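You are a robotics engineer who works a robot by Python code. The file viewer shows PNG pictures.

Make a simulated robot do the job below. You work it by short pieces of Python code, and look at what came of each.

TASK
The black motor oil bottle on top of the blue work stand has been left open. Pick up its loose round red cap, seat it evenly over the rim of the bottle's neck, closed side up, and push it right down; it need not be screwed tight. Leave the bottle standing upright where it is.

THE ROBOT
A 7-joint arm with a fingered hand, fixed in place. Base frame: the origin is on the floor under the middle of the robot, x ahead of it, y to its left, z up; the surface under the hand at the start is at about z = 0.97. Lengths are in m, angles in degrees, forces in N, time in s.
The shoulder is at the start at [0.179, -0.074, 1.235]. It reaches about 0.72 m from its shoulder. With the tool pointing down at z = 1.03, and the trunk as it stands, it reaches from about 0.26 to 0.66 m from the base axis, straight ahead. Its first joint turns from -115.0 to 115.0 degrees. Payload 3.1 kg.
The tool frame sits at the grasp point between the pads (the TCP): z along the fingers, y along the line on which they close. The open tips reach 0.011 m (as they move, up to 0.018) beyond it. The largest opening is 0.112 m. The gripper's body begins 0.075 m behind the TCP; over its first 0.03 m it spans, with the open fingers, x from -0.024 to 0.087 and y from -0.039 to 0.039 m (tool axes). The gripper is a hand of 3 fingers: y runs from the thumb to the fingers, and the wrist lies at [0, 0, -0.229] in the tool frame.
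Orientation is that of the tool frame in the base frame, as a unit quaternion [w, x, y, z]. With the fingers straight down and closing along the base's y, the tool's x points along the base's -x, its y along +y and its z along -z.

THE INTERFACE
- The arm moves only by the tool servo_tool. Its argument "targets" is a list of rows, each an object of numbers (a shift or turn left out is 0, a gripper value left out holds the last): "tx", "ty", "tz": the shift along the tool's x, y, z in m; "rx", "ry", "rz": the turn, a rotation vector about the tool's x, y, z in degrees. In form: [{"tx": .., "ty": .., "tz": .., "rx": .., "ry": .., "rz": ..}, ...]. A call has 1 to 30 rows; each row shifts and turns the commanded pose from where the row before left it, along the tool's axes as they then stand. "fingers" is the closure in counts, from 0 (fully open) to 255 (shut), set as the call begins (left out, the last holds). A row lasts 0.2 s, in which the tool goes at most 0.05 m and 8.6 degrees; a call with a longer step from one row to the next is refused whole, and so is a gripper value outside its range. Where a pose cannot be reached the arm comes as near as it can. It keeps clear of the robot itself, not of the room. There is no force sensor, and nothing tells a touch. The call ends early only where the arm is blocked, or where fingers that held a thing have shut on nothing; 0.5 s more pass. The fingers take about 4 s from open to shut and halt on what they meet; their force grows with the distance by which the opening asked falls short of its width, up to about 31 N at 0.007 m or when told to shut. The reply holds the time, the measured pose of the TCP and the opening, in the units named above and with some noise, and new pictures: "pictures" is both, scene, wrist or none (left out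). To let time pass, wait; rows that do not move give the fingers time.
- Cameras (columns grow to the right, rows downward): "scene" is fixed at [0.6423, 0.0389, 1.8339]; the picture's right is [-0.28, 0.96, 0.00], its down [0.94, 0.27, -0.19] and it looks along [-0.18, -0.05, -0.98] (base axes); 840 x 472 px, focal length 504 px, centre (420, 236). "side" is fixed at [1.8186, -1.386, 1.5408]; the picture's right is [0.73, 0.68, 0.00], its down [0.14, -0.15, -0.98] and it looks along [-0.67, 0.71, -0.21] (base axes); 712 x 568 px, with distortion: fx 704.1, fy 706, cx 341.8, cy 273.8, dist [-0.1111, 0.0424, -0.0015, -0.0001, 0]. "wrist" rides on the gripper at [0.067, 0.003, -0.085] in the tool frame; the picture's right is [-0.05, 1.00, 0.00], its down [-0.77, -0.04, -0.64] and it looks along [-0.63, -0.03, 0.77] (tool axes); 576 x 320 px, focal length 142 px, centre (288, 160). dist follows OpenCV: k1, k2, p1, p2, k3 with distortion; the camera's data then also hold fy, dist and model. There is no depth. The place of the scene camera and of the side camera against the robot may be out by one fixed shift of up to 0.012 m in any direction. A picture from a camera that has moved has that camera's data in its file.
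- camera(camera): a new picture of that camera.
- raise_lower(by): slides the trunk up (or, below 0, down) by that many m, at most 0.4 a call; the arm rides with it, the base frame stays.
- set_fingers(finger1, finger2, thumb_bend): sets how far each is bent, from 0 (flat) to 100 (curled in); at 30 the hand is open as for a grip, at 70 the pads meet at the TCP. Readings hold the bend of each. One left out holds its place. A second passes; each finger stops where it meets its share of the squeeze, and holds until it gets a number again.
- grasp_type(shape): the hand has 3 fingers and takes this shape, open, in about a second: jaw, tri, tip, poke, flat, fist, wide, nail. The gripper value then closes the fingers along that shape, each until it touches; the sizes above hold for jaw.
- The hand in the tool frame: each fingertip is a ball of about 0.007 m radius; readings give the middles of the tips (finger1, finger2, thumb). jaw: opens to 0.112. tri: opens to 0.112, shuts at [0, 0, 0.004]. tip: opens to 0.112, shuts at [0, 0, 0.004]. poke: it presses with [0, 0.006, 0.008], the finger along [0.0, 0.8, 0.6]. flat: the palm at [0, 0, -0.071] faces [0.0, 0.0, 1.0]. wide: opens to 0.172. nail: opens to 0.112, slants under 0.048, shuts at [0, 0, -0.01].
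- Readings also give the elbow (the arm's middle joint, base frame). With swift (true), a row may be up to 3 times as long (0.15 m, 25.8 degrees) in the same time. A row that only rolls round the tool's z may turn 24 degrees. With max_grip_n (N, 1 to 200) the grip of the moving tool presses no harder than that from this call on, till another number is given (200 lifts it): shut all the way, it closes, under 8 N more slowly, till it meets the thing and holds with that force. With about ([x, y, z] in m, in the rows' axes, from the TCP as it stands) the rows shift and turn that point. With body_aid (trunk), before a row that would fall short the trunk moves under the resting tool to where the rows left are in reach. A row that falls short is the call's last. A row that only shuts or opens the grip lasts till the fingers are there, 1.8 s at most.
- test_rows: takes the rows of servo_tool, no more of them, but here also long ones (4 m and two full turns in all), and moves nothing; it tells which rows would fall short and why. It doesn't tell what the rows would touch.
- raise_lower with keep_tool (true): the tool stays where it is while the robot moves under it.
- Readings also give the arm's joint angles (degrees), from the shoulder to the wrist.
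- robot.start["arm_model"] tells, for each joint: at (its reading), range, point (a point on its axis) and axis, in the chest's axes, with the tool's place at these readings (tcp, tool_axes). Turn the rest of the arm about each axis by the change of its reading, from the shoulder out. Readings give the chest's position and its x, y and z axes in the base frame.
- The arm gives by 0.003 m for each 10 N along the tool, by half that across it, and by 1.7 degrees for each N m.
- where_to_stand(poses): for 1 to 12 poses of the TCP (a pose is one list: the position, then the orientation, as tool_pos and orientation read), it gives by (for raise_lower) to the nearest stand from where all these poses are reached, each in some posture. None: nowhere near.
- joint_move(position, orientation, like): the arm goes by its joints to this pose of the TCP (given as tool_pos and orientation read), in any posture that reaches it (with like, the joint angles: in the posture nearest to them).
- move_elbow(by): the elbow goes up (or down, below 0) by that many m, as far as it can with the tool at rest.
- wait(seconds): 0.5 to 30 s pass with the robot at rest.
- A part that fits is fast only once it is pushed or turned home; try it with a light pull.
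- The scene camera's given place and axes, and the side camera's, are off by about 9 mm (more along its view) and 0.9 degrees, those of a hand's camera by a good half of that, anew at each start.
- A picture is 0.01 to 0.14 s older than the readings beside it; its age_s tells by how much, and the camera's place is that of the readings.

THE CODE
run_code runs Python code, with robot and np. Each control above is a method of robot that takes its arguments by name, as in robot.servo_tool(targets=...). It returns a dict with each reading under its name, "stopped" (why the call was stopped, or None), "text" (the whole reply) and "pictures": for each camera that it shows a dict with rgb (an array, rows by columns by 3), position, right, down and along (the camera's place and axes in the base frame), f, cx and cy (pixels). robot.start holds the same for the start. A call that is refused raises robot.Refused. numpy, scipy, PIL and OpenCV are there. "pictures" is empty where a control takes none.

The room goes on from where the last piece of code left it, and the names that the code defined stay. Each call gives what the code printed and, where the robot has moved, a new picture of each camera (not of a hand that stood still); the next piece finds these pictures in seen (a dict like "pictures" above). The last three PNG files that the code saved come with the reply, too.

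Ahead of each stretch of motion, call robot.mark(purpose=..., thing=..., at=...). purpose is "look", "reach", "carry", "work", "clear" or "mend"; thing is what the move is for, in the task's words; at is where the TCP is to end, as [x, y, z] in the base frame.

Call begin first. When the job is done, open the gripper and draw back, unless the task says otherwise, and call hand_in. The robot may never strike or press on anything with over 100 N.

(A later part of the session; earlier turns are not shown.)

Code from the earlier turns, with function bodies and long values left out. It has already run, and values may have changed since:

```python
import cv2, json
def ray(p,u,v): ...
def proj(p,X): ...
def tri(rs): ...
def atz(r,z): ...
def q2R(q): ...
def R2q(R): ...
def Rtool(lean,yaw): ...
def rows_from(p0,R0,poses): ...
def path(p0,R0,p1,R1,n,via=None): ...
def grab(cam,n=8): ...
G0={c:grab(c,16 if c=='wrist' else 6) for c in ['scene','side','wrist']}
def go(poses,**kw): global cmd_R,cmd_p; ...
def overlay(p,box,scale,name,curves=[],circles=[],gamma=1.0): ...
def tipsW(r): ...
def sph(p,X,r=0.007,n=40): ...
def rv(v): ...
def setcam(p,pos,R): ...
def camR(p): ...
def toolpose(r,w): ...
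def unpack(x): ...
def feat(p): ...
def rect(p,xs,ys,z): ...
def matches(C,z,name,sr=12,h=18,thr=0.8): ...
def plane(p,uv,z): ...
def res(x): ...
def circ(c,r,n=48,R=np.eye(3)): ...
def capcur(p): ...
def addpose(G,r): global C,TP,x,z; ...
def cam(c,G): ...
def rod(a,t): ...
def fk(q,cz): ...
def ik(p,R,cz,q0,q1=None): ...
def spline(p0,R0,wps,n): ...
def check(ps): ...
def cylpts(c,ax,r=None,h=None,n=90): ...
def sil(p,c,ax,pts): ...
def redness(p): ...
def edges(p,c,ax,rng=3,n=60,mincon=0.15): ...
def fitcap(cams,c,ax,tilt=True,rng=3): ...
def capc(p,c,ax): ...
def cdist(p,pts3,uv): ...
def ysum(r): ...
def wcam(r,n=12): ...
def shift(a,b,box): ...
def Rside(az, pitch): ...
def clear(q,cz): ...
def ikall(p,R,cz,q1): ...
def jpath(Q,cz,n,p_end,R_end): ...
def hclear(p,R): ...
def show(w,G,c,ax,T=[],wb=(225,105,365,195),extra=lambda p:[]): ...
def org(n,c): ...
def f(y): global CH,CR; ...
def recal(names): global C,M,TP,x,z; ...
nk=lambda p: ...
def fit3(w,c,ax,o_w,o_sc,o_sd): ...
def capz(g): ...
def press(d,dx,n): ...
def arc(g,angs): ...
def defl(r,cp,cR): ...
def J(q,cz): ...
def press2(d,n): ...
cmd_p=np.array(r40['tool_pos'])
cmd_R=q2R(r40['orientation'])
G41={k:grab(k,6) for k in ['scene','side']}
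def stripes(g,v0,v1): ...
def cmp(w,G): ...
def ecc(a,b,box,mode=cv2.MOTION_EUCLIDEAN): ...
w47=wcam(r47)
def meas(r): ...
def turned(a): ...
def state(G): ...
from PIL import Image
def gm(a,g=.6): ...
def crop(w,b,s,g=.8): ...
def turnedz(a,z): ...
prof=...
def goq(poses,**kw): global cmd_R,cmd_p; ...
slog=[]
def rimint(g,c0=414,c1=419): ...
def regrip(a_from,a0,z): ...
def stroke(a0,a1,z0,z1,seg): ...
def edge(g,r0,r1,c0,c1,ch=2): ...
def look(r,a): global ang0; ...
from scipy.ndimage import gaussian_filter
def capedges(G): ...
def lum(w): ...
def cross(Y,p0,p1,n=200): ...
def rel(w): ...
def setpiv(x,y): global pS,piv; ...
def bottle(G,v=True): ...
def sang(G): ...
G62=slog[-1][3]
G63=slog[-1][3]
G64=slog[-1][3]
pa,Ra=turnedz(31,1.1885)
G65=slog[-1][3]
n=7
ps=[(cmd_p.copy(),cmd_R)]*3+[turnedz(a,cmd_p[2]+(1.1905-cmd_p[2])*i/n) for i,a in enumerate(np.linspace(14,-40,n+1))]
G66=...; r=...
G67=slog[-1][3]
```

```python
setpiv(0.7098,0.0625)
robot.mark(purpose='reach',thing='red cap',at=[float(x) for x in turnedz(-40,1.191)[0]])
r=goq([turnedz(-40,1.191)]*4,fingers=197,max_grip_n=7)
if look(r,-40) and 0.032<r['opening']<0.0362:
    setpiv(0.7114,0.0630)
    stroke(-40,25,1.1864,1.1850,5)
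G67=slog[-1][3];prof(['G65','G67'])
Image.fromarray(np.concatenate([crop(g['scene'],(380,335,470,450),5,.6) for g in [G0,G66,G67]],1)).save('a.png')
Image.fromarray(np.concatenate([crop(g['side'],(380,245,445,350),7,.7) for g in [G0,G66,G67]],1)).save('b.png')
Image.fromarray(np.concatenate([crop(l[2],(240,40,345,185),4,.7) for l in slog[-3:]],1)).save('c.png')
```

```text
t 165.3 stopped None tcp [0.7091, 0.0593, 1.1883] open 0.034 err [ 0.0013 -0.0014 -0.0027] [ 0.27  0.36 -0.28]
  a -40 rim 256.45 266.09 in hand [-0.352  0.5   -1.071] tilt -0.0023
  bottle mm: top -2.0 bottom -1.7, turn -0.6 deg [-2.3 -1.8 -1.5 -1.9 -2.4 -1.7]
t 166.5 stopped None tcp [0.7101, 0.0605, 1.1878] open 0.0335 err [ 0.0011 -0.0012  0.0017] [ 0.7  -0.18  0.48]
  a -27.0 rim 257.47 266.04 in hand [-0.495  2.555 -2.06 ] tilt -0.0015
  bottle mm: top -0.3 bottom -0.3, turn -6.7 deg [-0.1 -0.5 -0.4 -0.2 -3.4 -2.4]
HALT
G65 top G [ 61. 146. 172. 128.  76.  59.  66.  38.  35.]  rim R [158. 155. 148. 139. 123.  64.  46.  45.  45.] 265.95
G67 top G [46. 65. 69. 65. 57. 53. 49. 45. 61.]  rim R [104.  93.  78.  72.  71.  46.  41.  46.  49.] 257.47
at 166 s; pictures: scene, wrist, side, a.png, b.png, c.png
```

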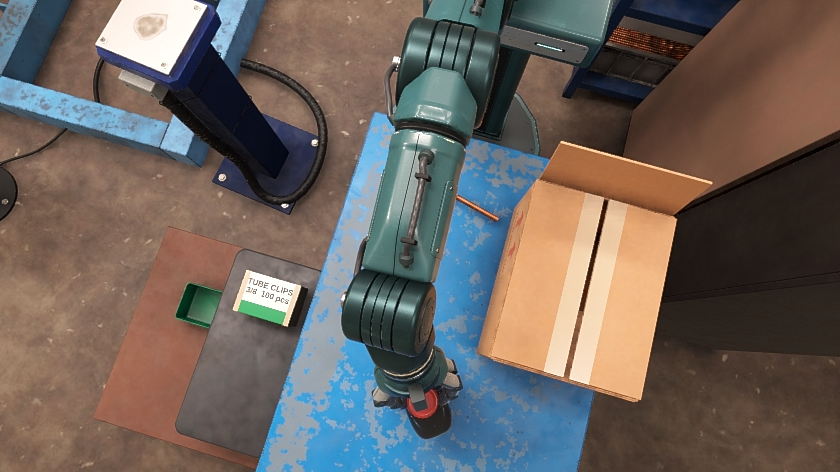

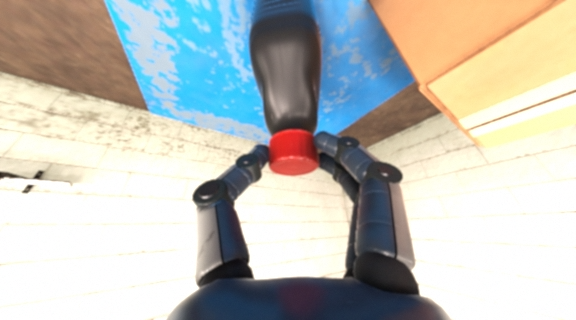

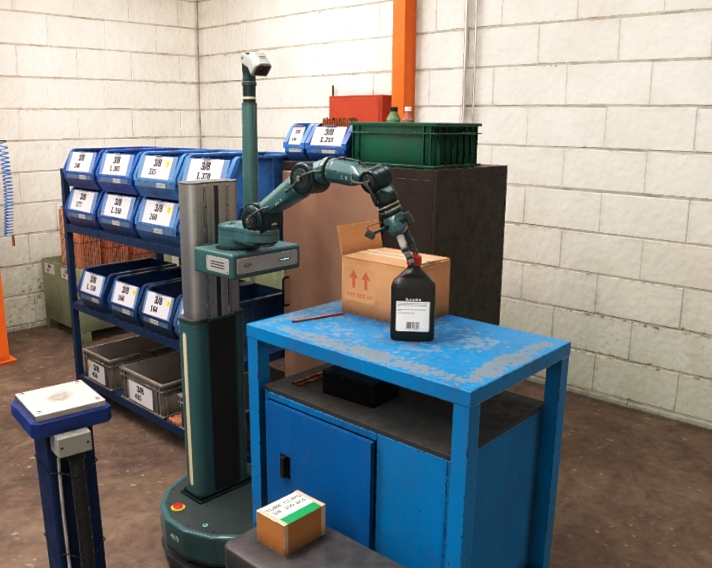

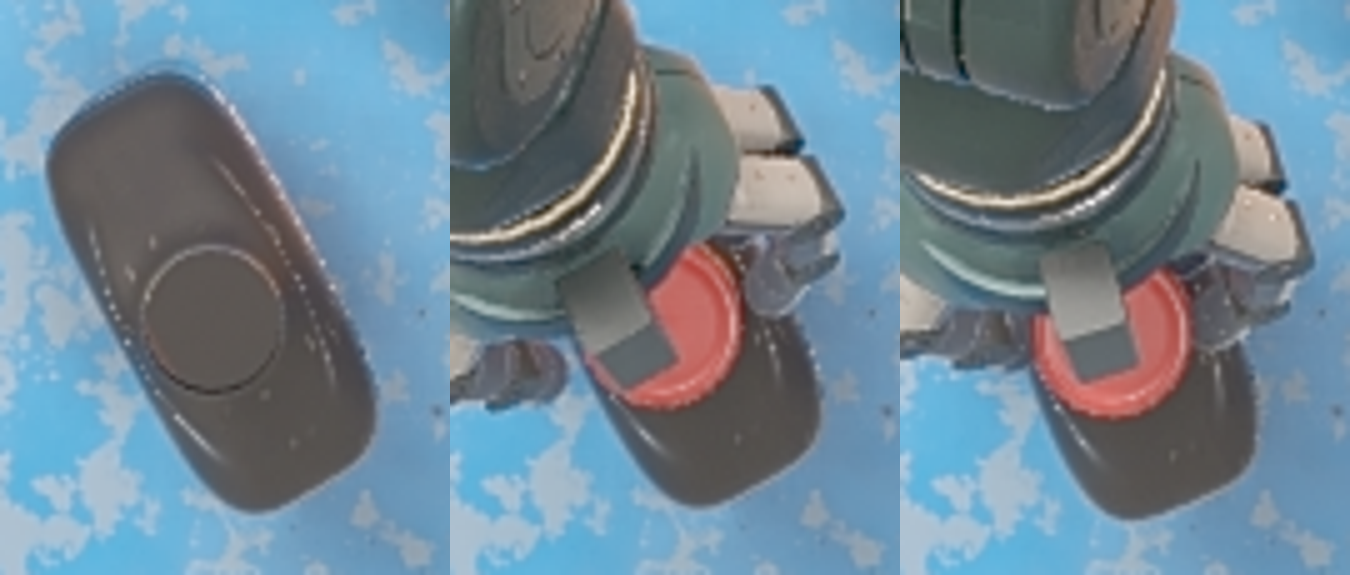

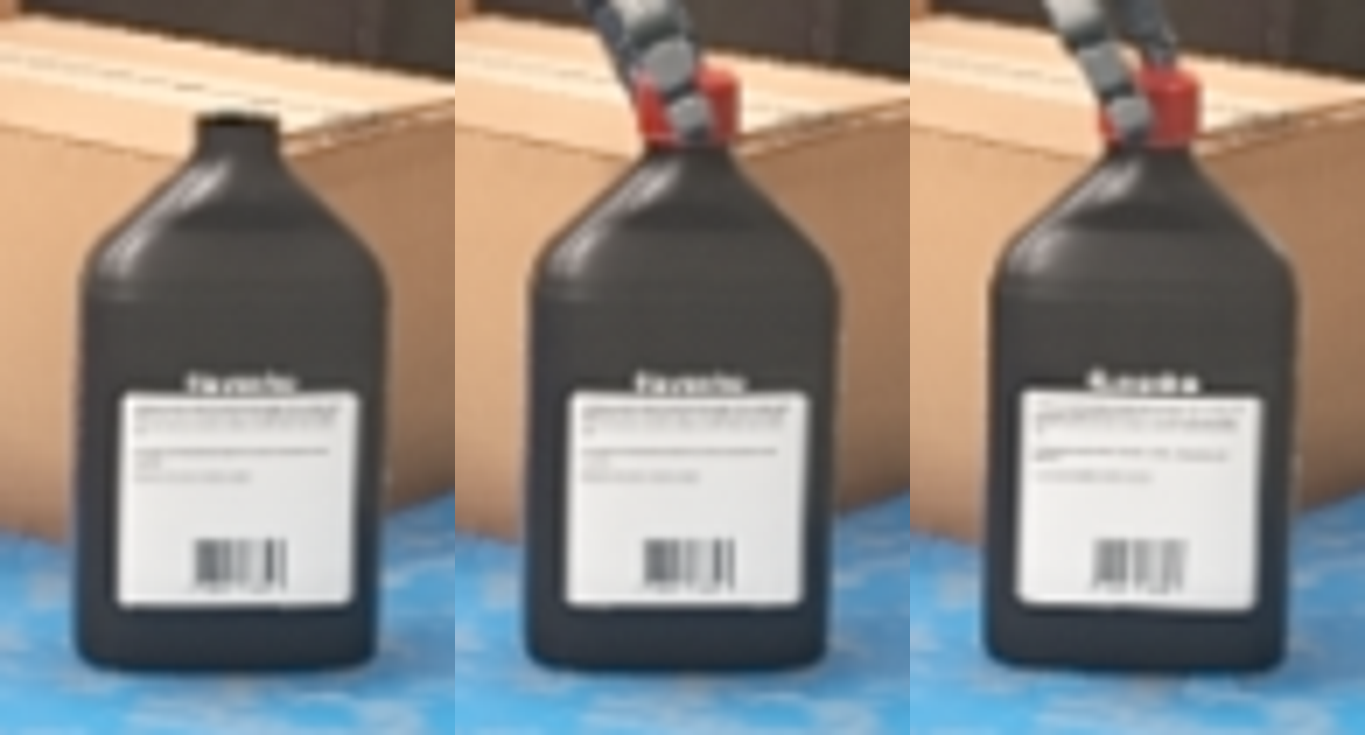

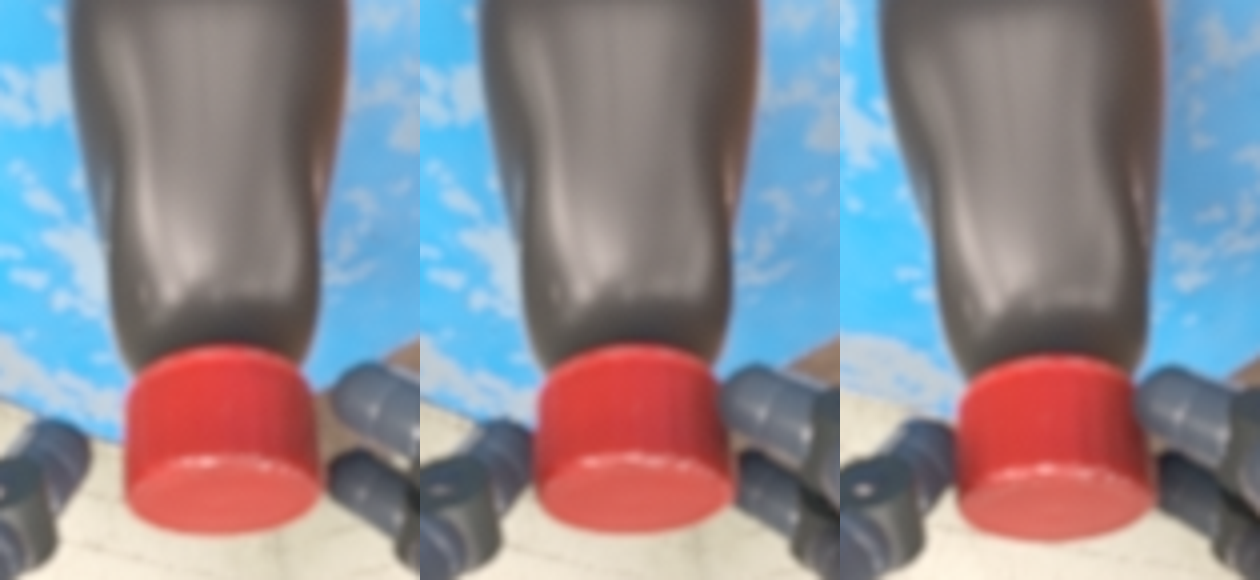

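```python
setpiv(0.7122,0.0631)
ps=[turnedz(-27,1.1845),turnedz(-27,1.1815),turnedz(-26,1.1805),turnedz(-22,1.1805),turnedz(-18,1.1805)]
robot.mark(purpose='work',thing='red cap',at=[float(x) for x in ps[-1][0]])
r=goq(ps,fingers=202,max_grip_n=12);look(r,-18);G68=slog[-1][3];print(tipsW(r)[:,2].round(4),r['fingertips']);prof(['G67','G68'])
Image.fromarray(np.concatenate([crop(g['scene'],(380,335,470,450),5,.6) for g in [G66,G67,G68]],1)).save('a.png')
Image.fromarray(np.concatenate([crop(g['side'],(380,245,445,350),7,.7) for g in [G66,G67,G68]],1)).save('b.png')
Image.fromarray(np.concatenate([crop(l[2],(240,0,345,185),4,.7) for l in slog[-3:]],1)).save('c.png')
```

```text
t 167.9 stopped None tcp [0.7108, 0.062, 1.1861] open 0.033 err [ 0.0011 -0.0002  0.0056] [ 0.55 -0.55  0.59]
  a -18 rim 258.40 266.06 in hand [-0.804  4.363 -4.016] tilt 0.0002
  bottle mm: top 0.8 bottom 0.9, turn -12.0 deg [ 0.7  0.9  1.3  0.5 -4.3 -3.1]
[1.1795 1.1866 1.1841] [[0.01, 0.0209, 0.0024], [-0.0099, 0.0231, 0.004], [-0.0002, -0.0238, 0.0025]]
G67 top G [46. 65. 69. 65. 57. 53. 49. 45. 61.]  rim R [104.  93.  78.  72.  71.  46.  41.  46.  49.] 257.47
G68 top G [45. 69. 67. 57. 49. 45. 70. 41. 42.]  rim R [120. 107.  98.  90.  83.  48.  42.  50.  57.] 258.40
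at 168 s; pictures: scene, wrist, side, a.png, b.png, c.png
```

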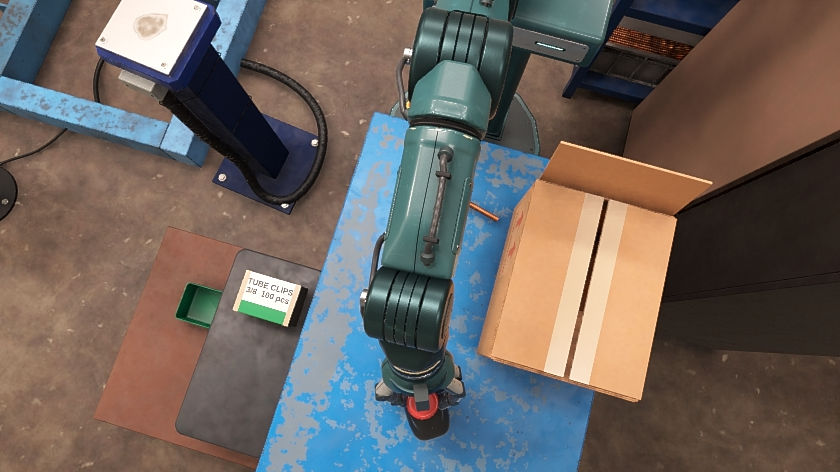

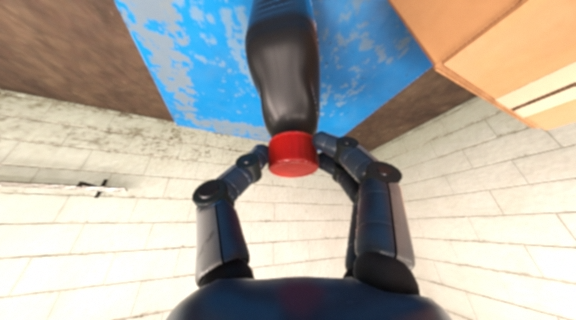

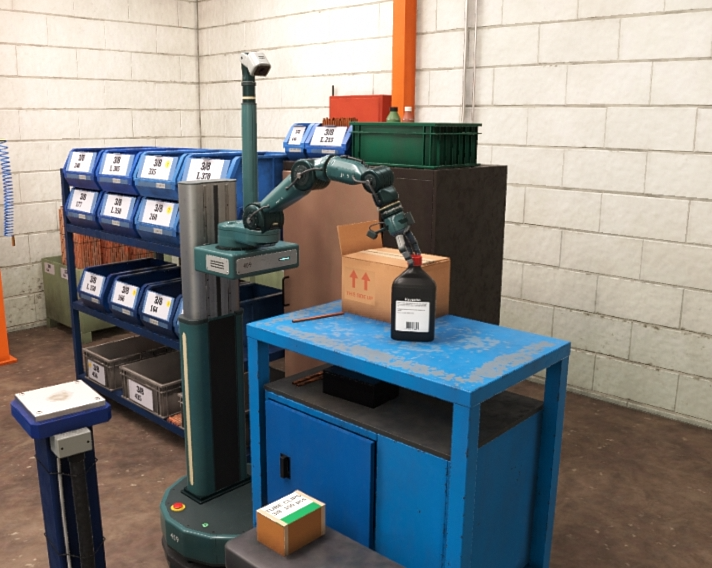

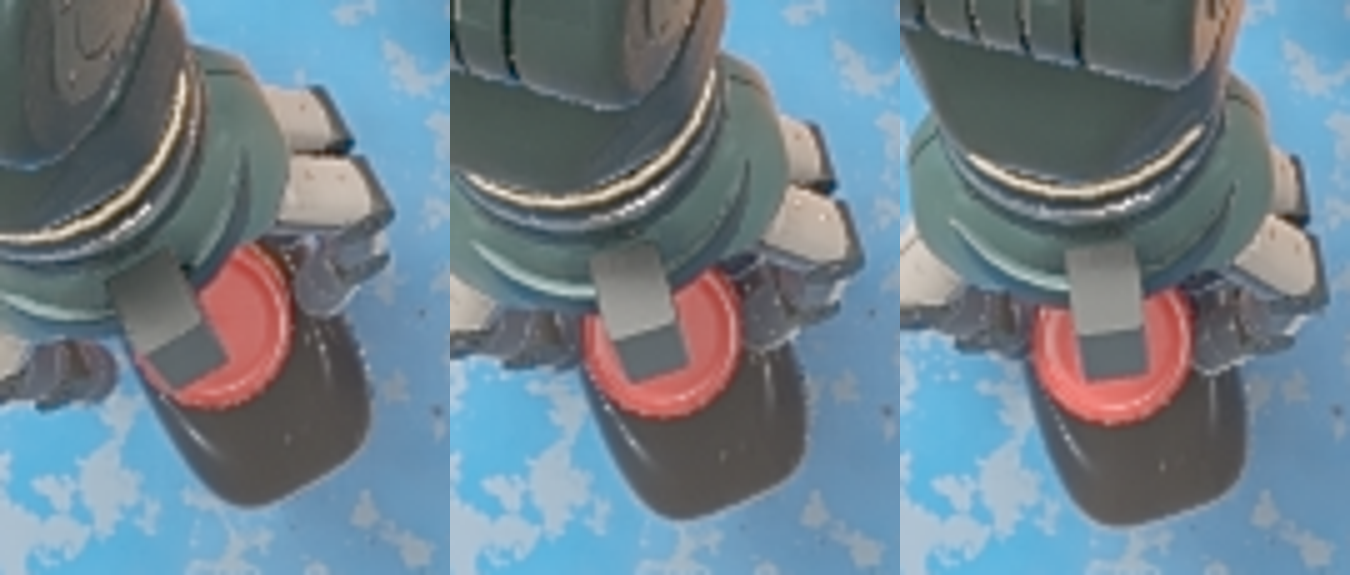

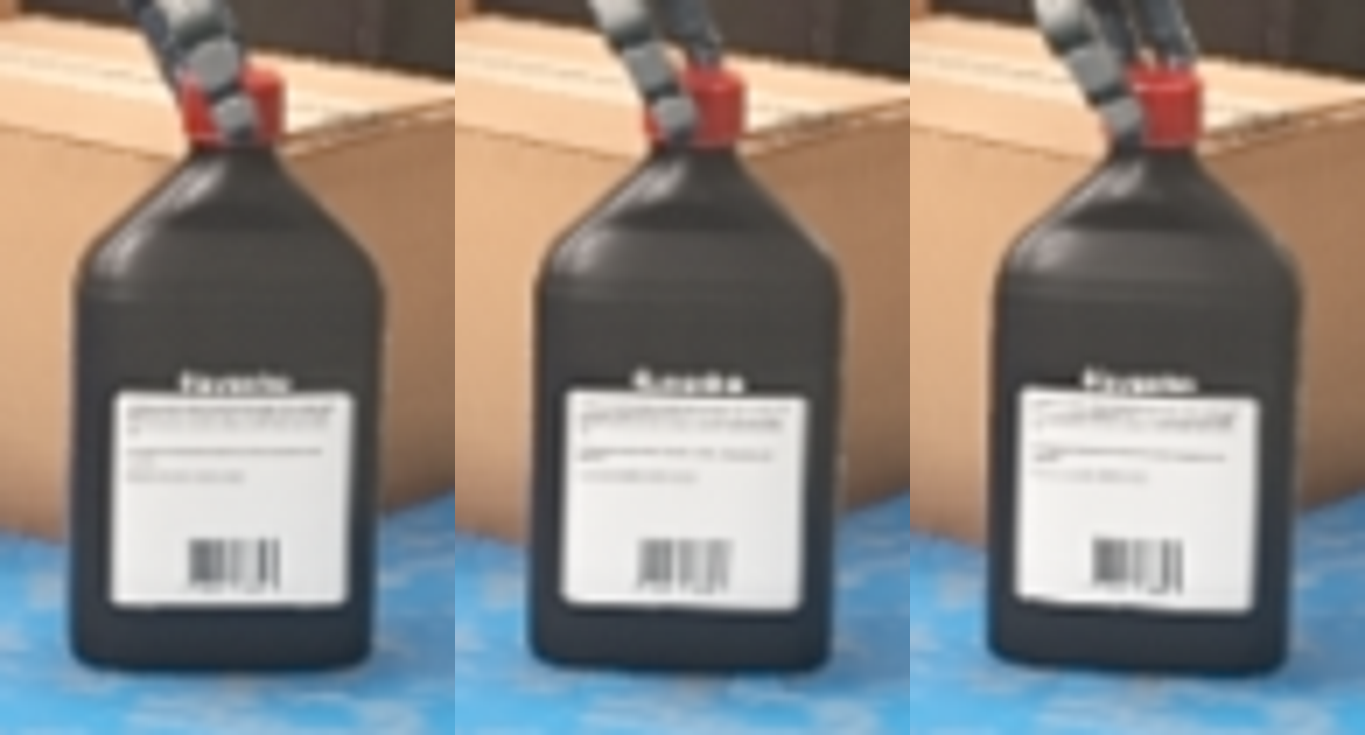

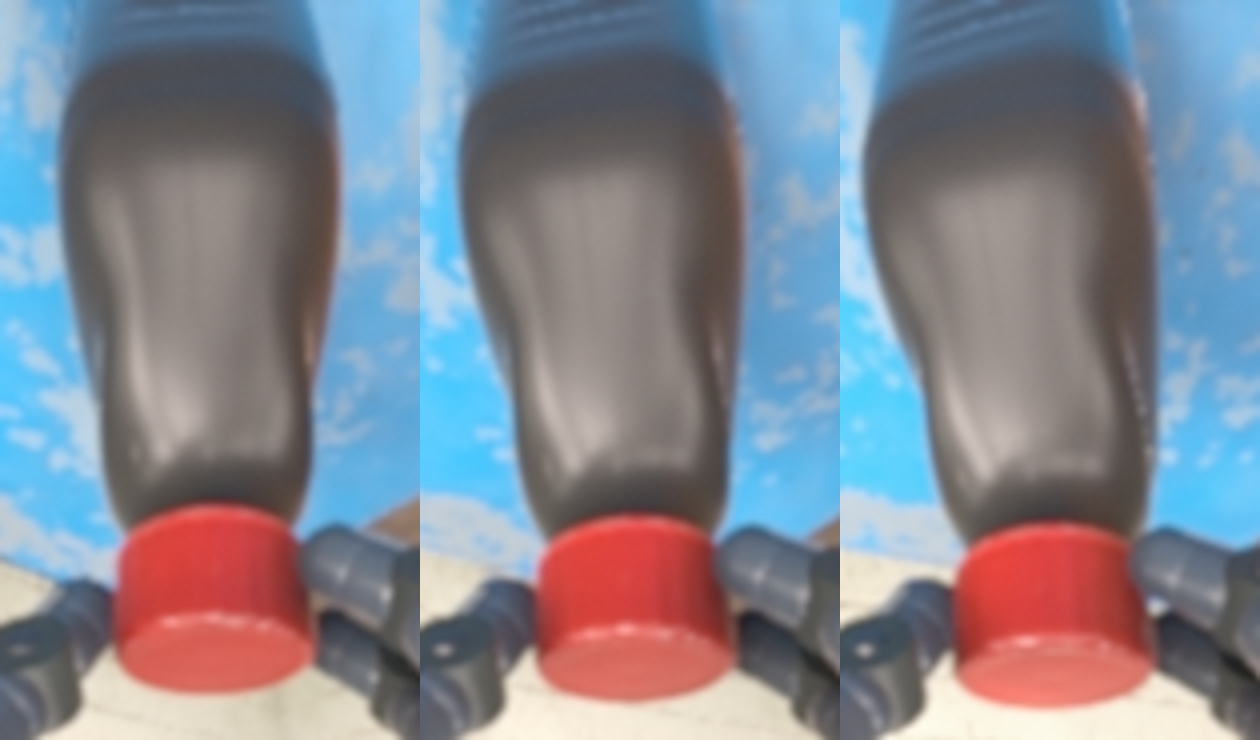

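```python
tiles=[]
ws=[l[2] for l in slog[-4:-1]]+[grab('wrist',16)]
for w in ws:
    e=ecc(w47,w,(264,120,326,182));y=lum(w)
    M_=cv2.getRotationMatrix2D((295,151),-e[2],1);M_[:,2]+=e[:2]
    y=cv2.warpAffine(y,M_,(576,320),flags=cv2.INTER_CUBIC|cv2.WARP_INVERSE_MAP)
    h=gaussian_filter(y,.6)-gaussian_filter(y,(2.2,.6));h=h-gaussian_filter(h,(0,4))
    sub=h[137:149,284:304];i,j=np.unravel_index(sub.argmax(),sub.shape)
    if 0<j<19: print('speck',284+j+.5*(sub[i,j-1]-sub[i,j+1])/(sub[i,j-1]-2*sub[i,j]+sub[i,j+1]),137+i,sub.max().round(1),sub.std().round(2))
    tiles.append(np.array(Image.fromarray(np.clip(128+h[122:176,266:322]*40,0,255).astype(np.uint8)).resize((336,324),Image.BICUBIC)))
Image.fromarray(np.concatenate(tiles,1)).save('a.png')
```

```text
speck 294.0119431624189 141 0.9 0.24
speck 294.186214864254 141 1.0 0.24
speck 291.8339923918247 141 0.9 0.23
speck 290.88655422627926 142 0.9 0.19
at 168 s; pictures: a.png
```

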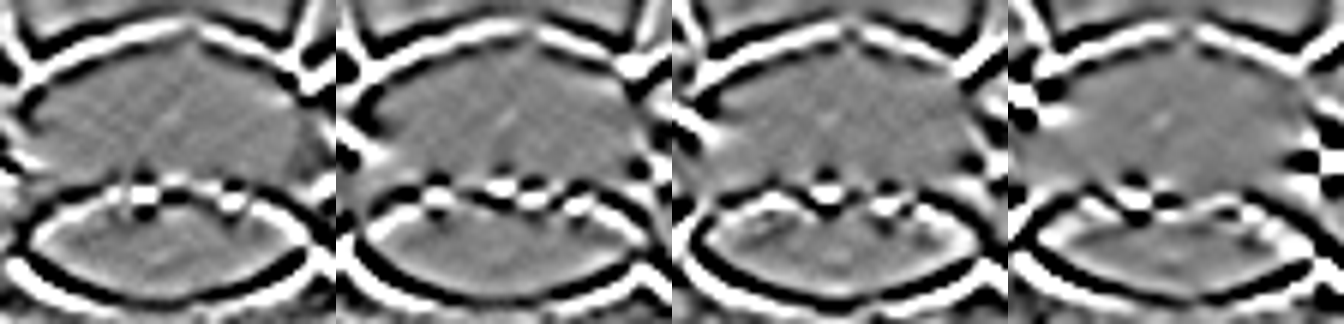

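```python
pend=np.array([0.56,-0.03,1.29])
robot.mark(purpose='clear',thing='red cap',at=[float(x) for x in pend])
Ru=turnedz(-19.5,0)[1];pu=np.array([0.7085,0.0620,1.1880])
r=goq([((cmd_p+pu)/2,Ru),(pu,Ru)])
if r['stopped'] is None:
    ps=[(pu,Ru)]*3+path(pu,Ru,pend,Ru,11,via=[pu+[0,0,0.06],pu+[-0.02,-0.01,0.10]])
    if check(ps):
        r=goq(ps,fingers=40,max_grip_n=200)
GE={k:grab(k,12) for k in ['scene','side','wrist']}
bottle(GE);prof(['G41','G65','GE']);print(rimint(GE['side']),sang(GE))
Image.fromarray(np.concatenate([crop(g['scene'],(380,335,470,450),7,.7) for g in [G0,GE]],1)).save('a.png')
Image.fromarray(np.concatenate([crop(g['side'],(380,245,445,350),7,.7) for g in [G0,G41,GE]],1)).save('b.png')
Image.fromarray(np.concatenate([G0['scene']['rgb'],GE['scene']['rgb']],0)).save('c.png')
```

```text
t 168.8 stopped None tcp [0.7115, 0.0626, 1.1872] open 0.033 err [ 0.003   0.0006 -0.0008] [0.44 0.13 0.05]
max step 0.0307 0.0
every row is in reach
fingertips at the last pose, as now bent (base frame): [[0.547, -0.015, 1.281], [0.562, -0.006, 1.289], [0.573, -0.053, 1.286]]
t 173.6 stopped None tcp [0.5607, -0.0335, 1.2887] open 0.0941 err [ 0.0007 -0.0035 -0.0013] [ 0.4  -0.11 -0.1 ]
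  bottle mm: top 1.8 bottom 1.6, turn -14.9 deg [ 2.2  1.5  1.7  1.5 -4.5 -3.5]
G41 top G [ 57. 132. 121.  56.  42.  61.  43.  39.  39.]  rim R [162. 158. 155. 114.  59.  43.  46.  52.  55.] 264.66
G65 top G [ 61. 146. 172. 128.  76.  59.  66.  38.  35.]  rim R [158. 155. 148. 139. 123.  64.  46.  45.  45.] 265.95
GE top G [ 59. 156. 203. 164.  94.  67.  92.  48.  37.]  rim R [175. 172. 166. 157. 141.  74.  54.  62.  72.] 266.00
266.10138 -12.8
at 174 s; pictures: scene, wrist, side, a.png, b.png, c.png
```

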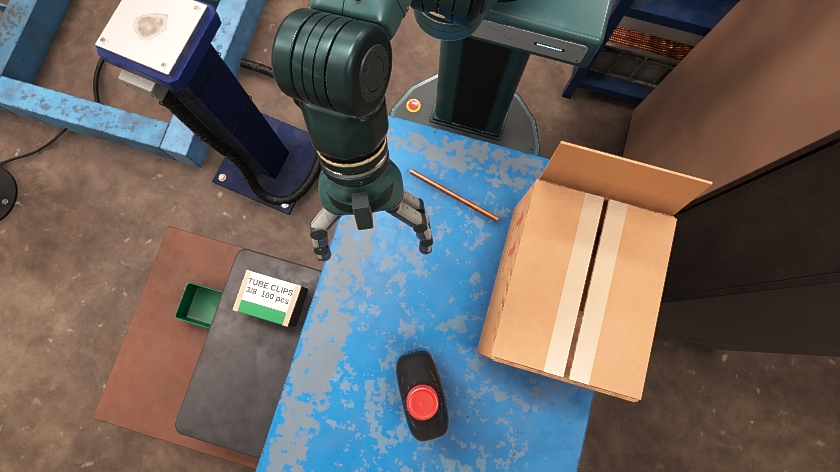

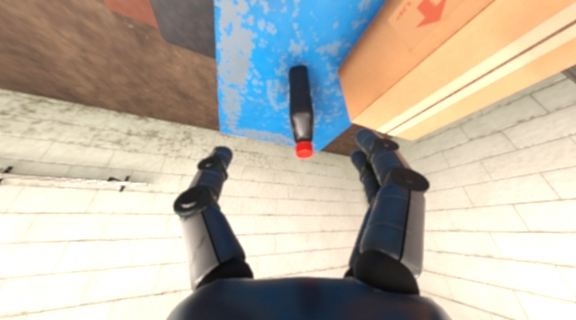

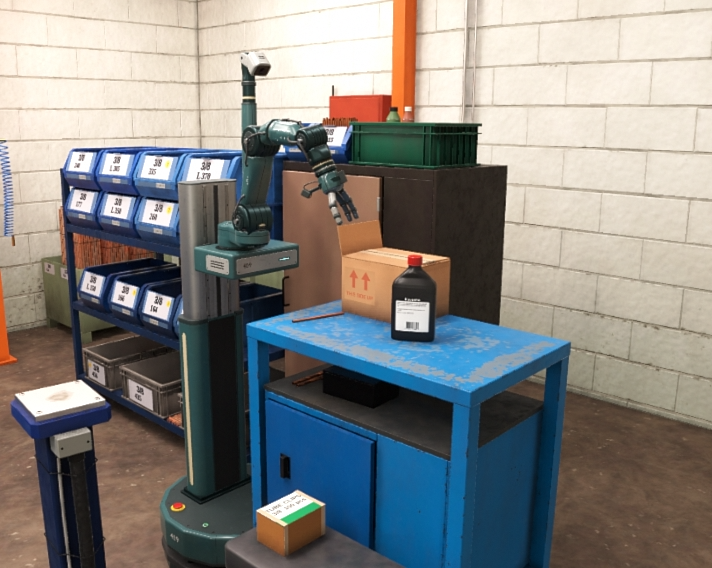

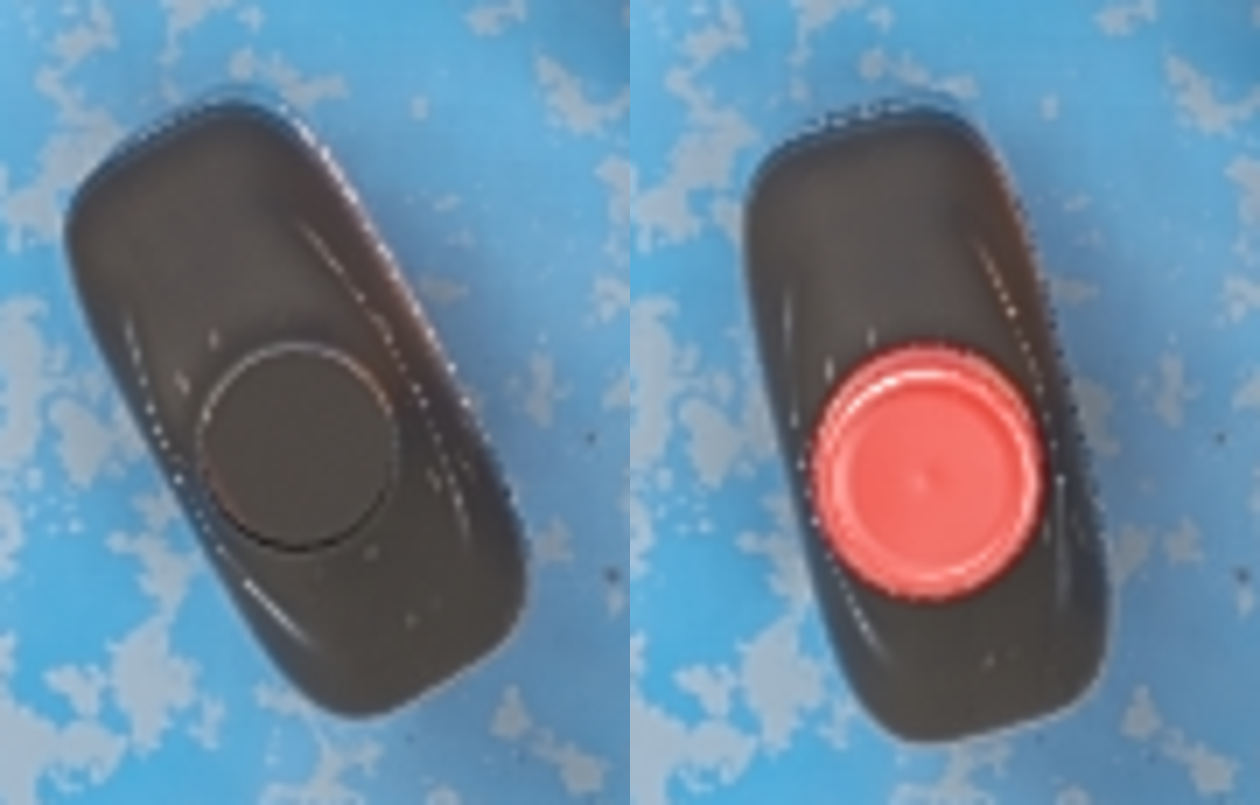

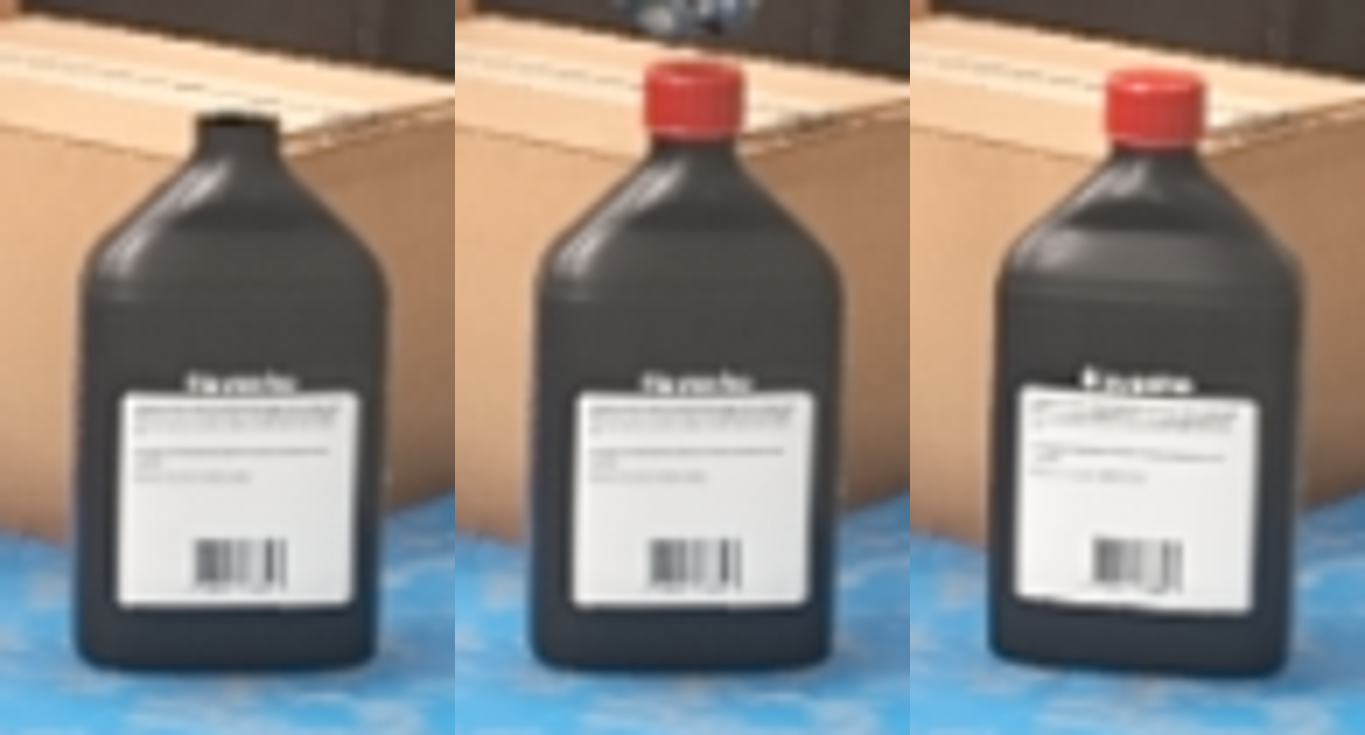

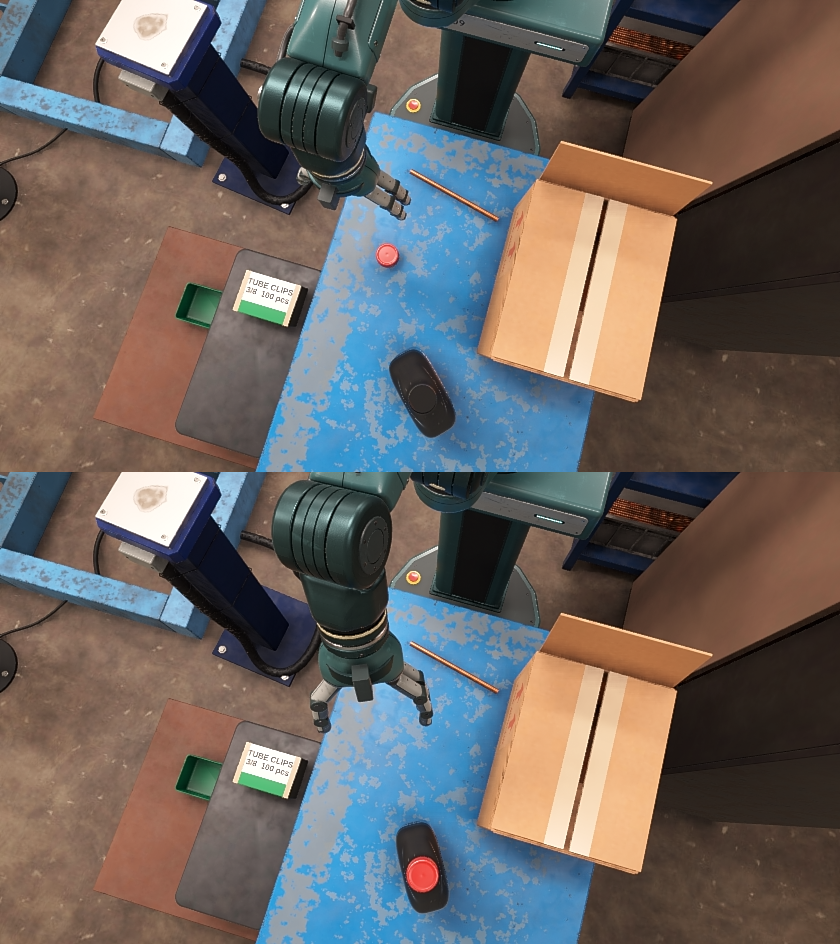

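Request:
hand_in()

```text
Handed in.
```

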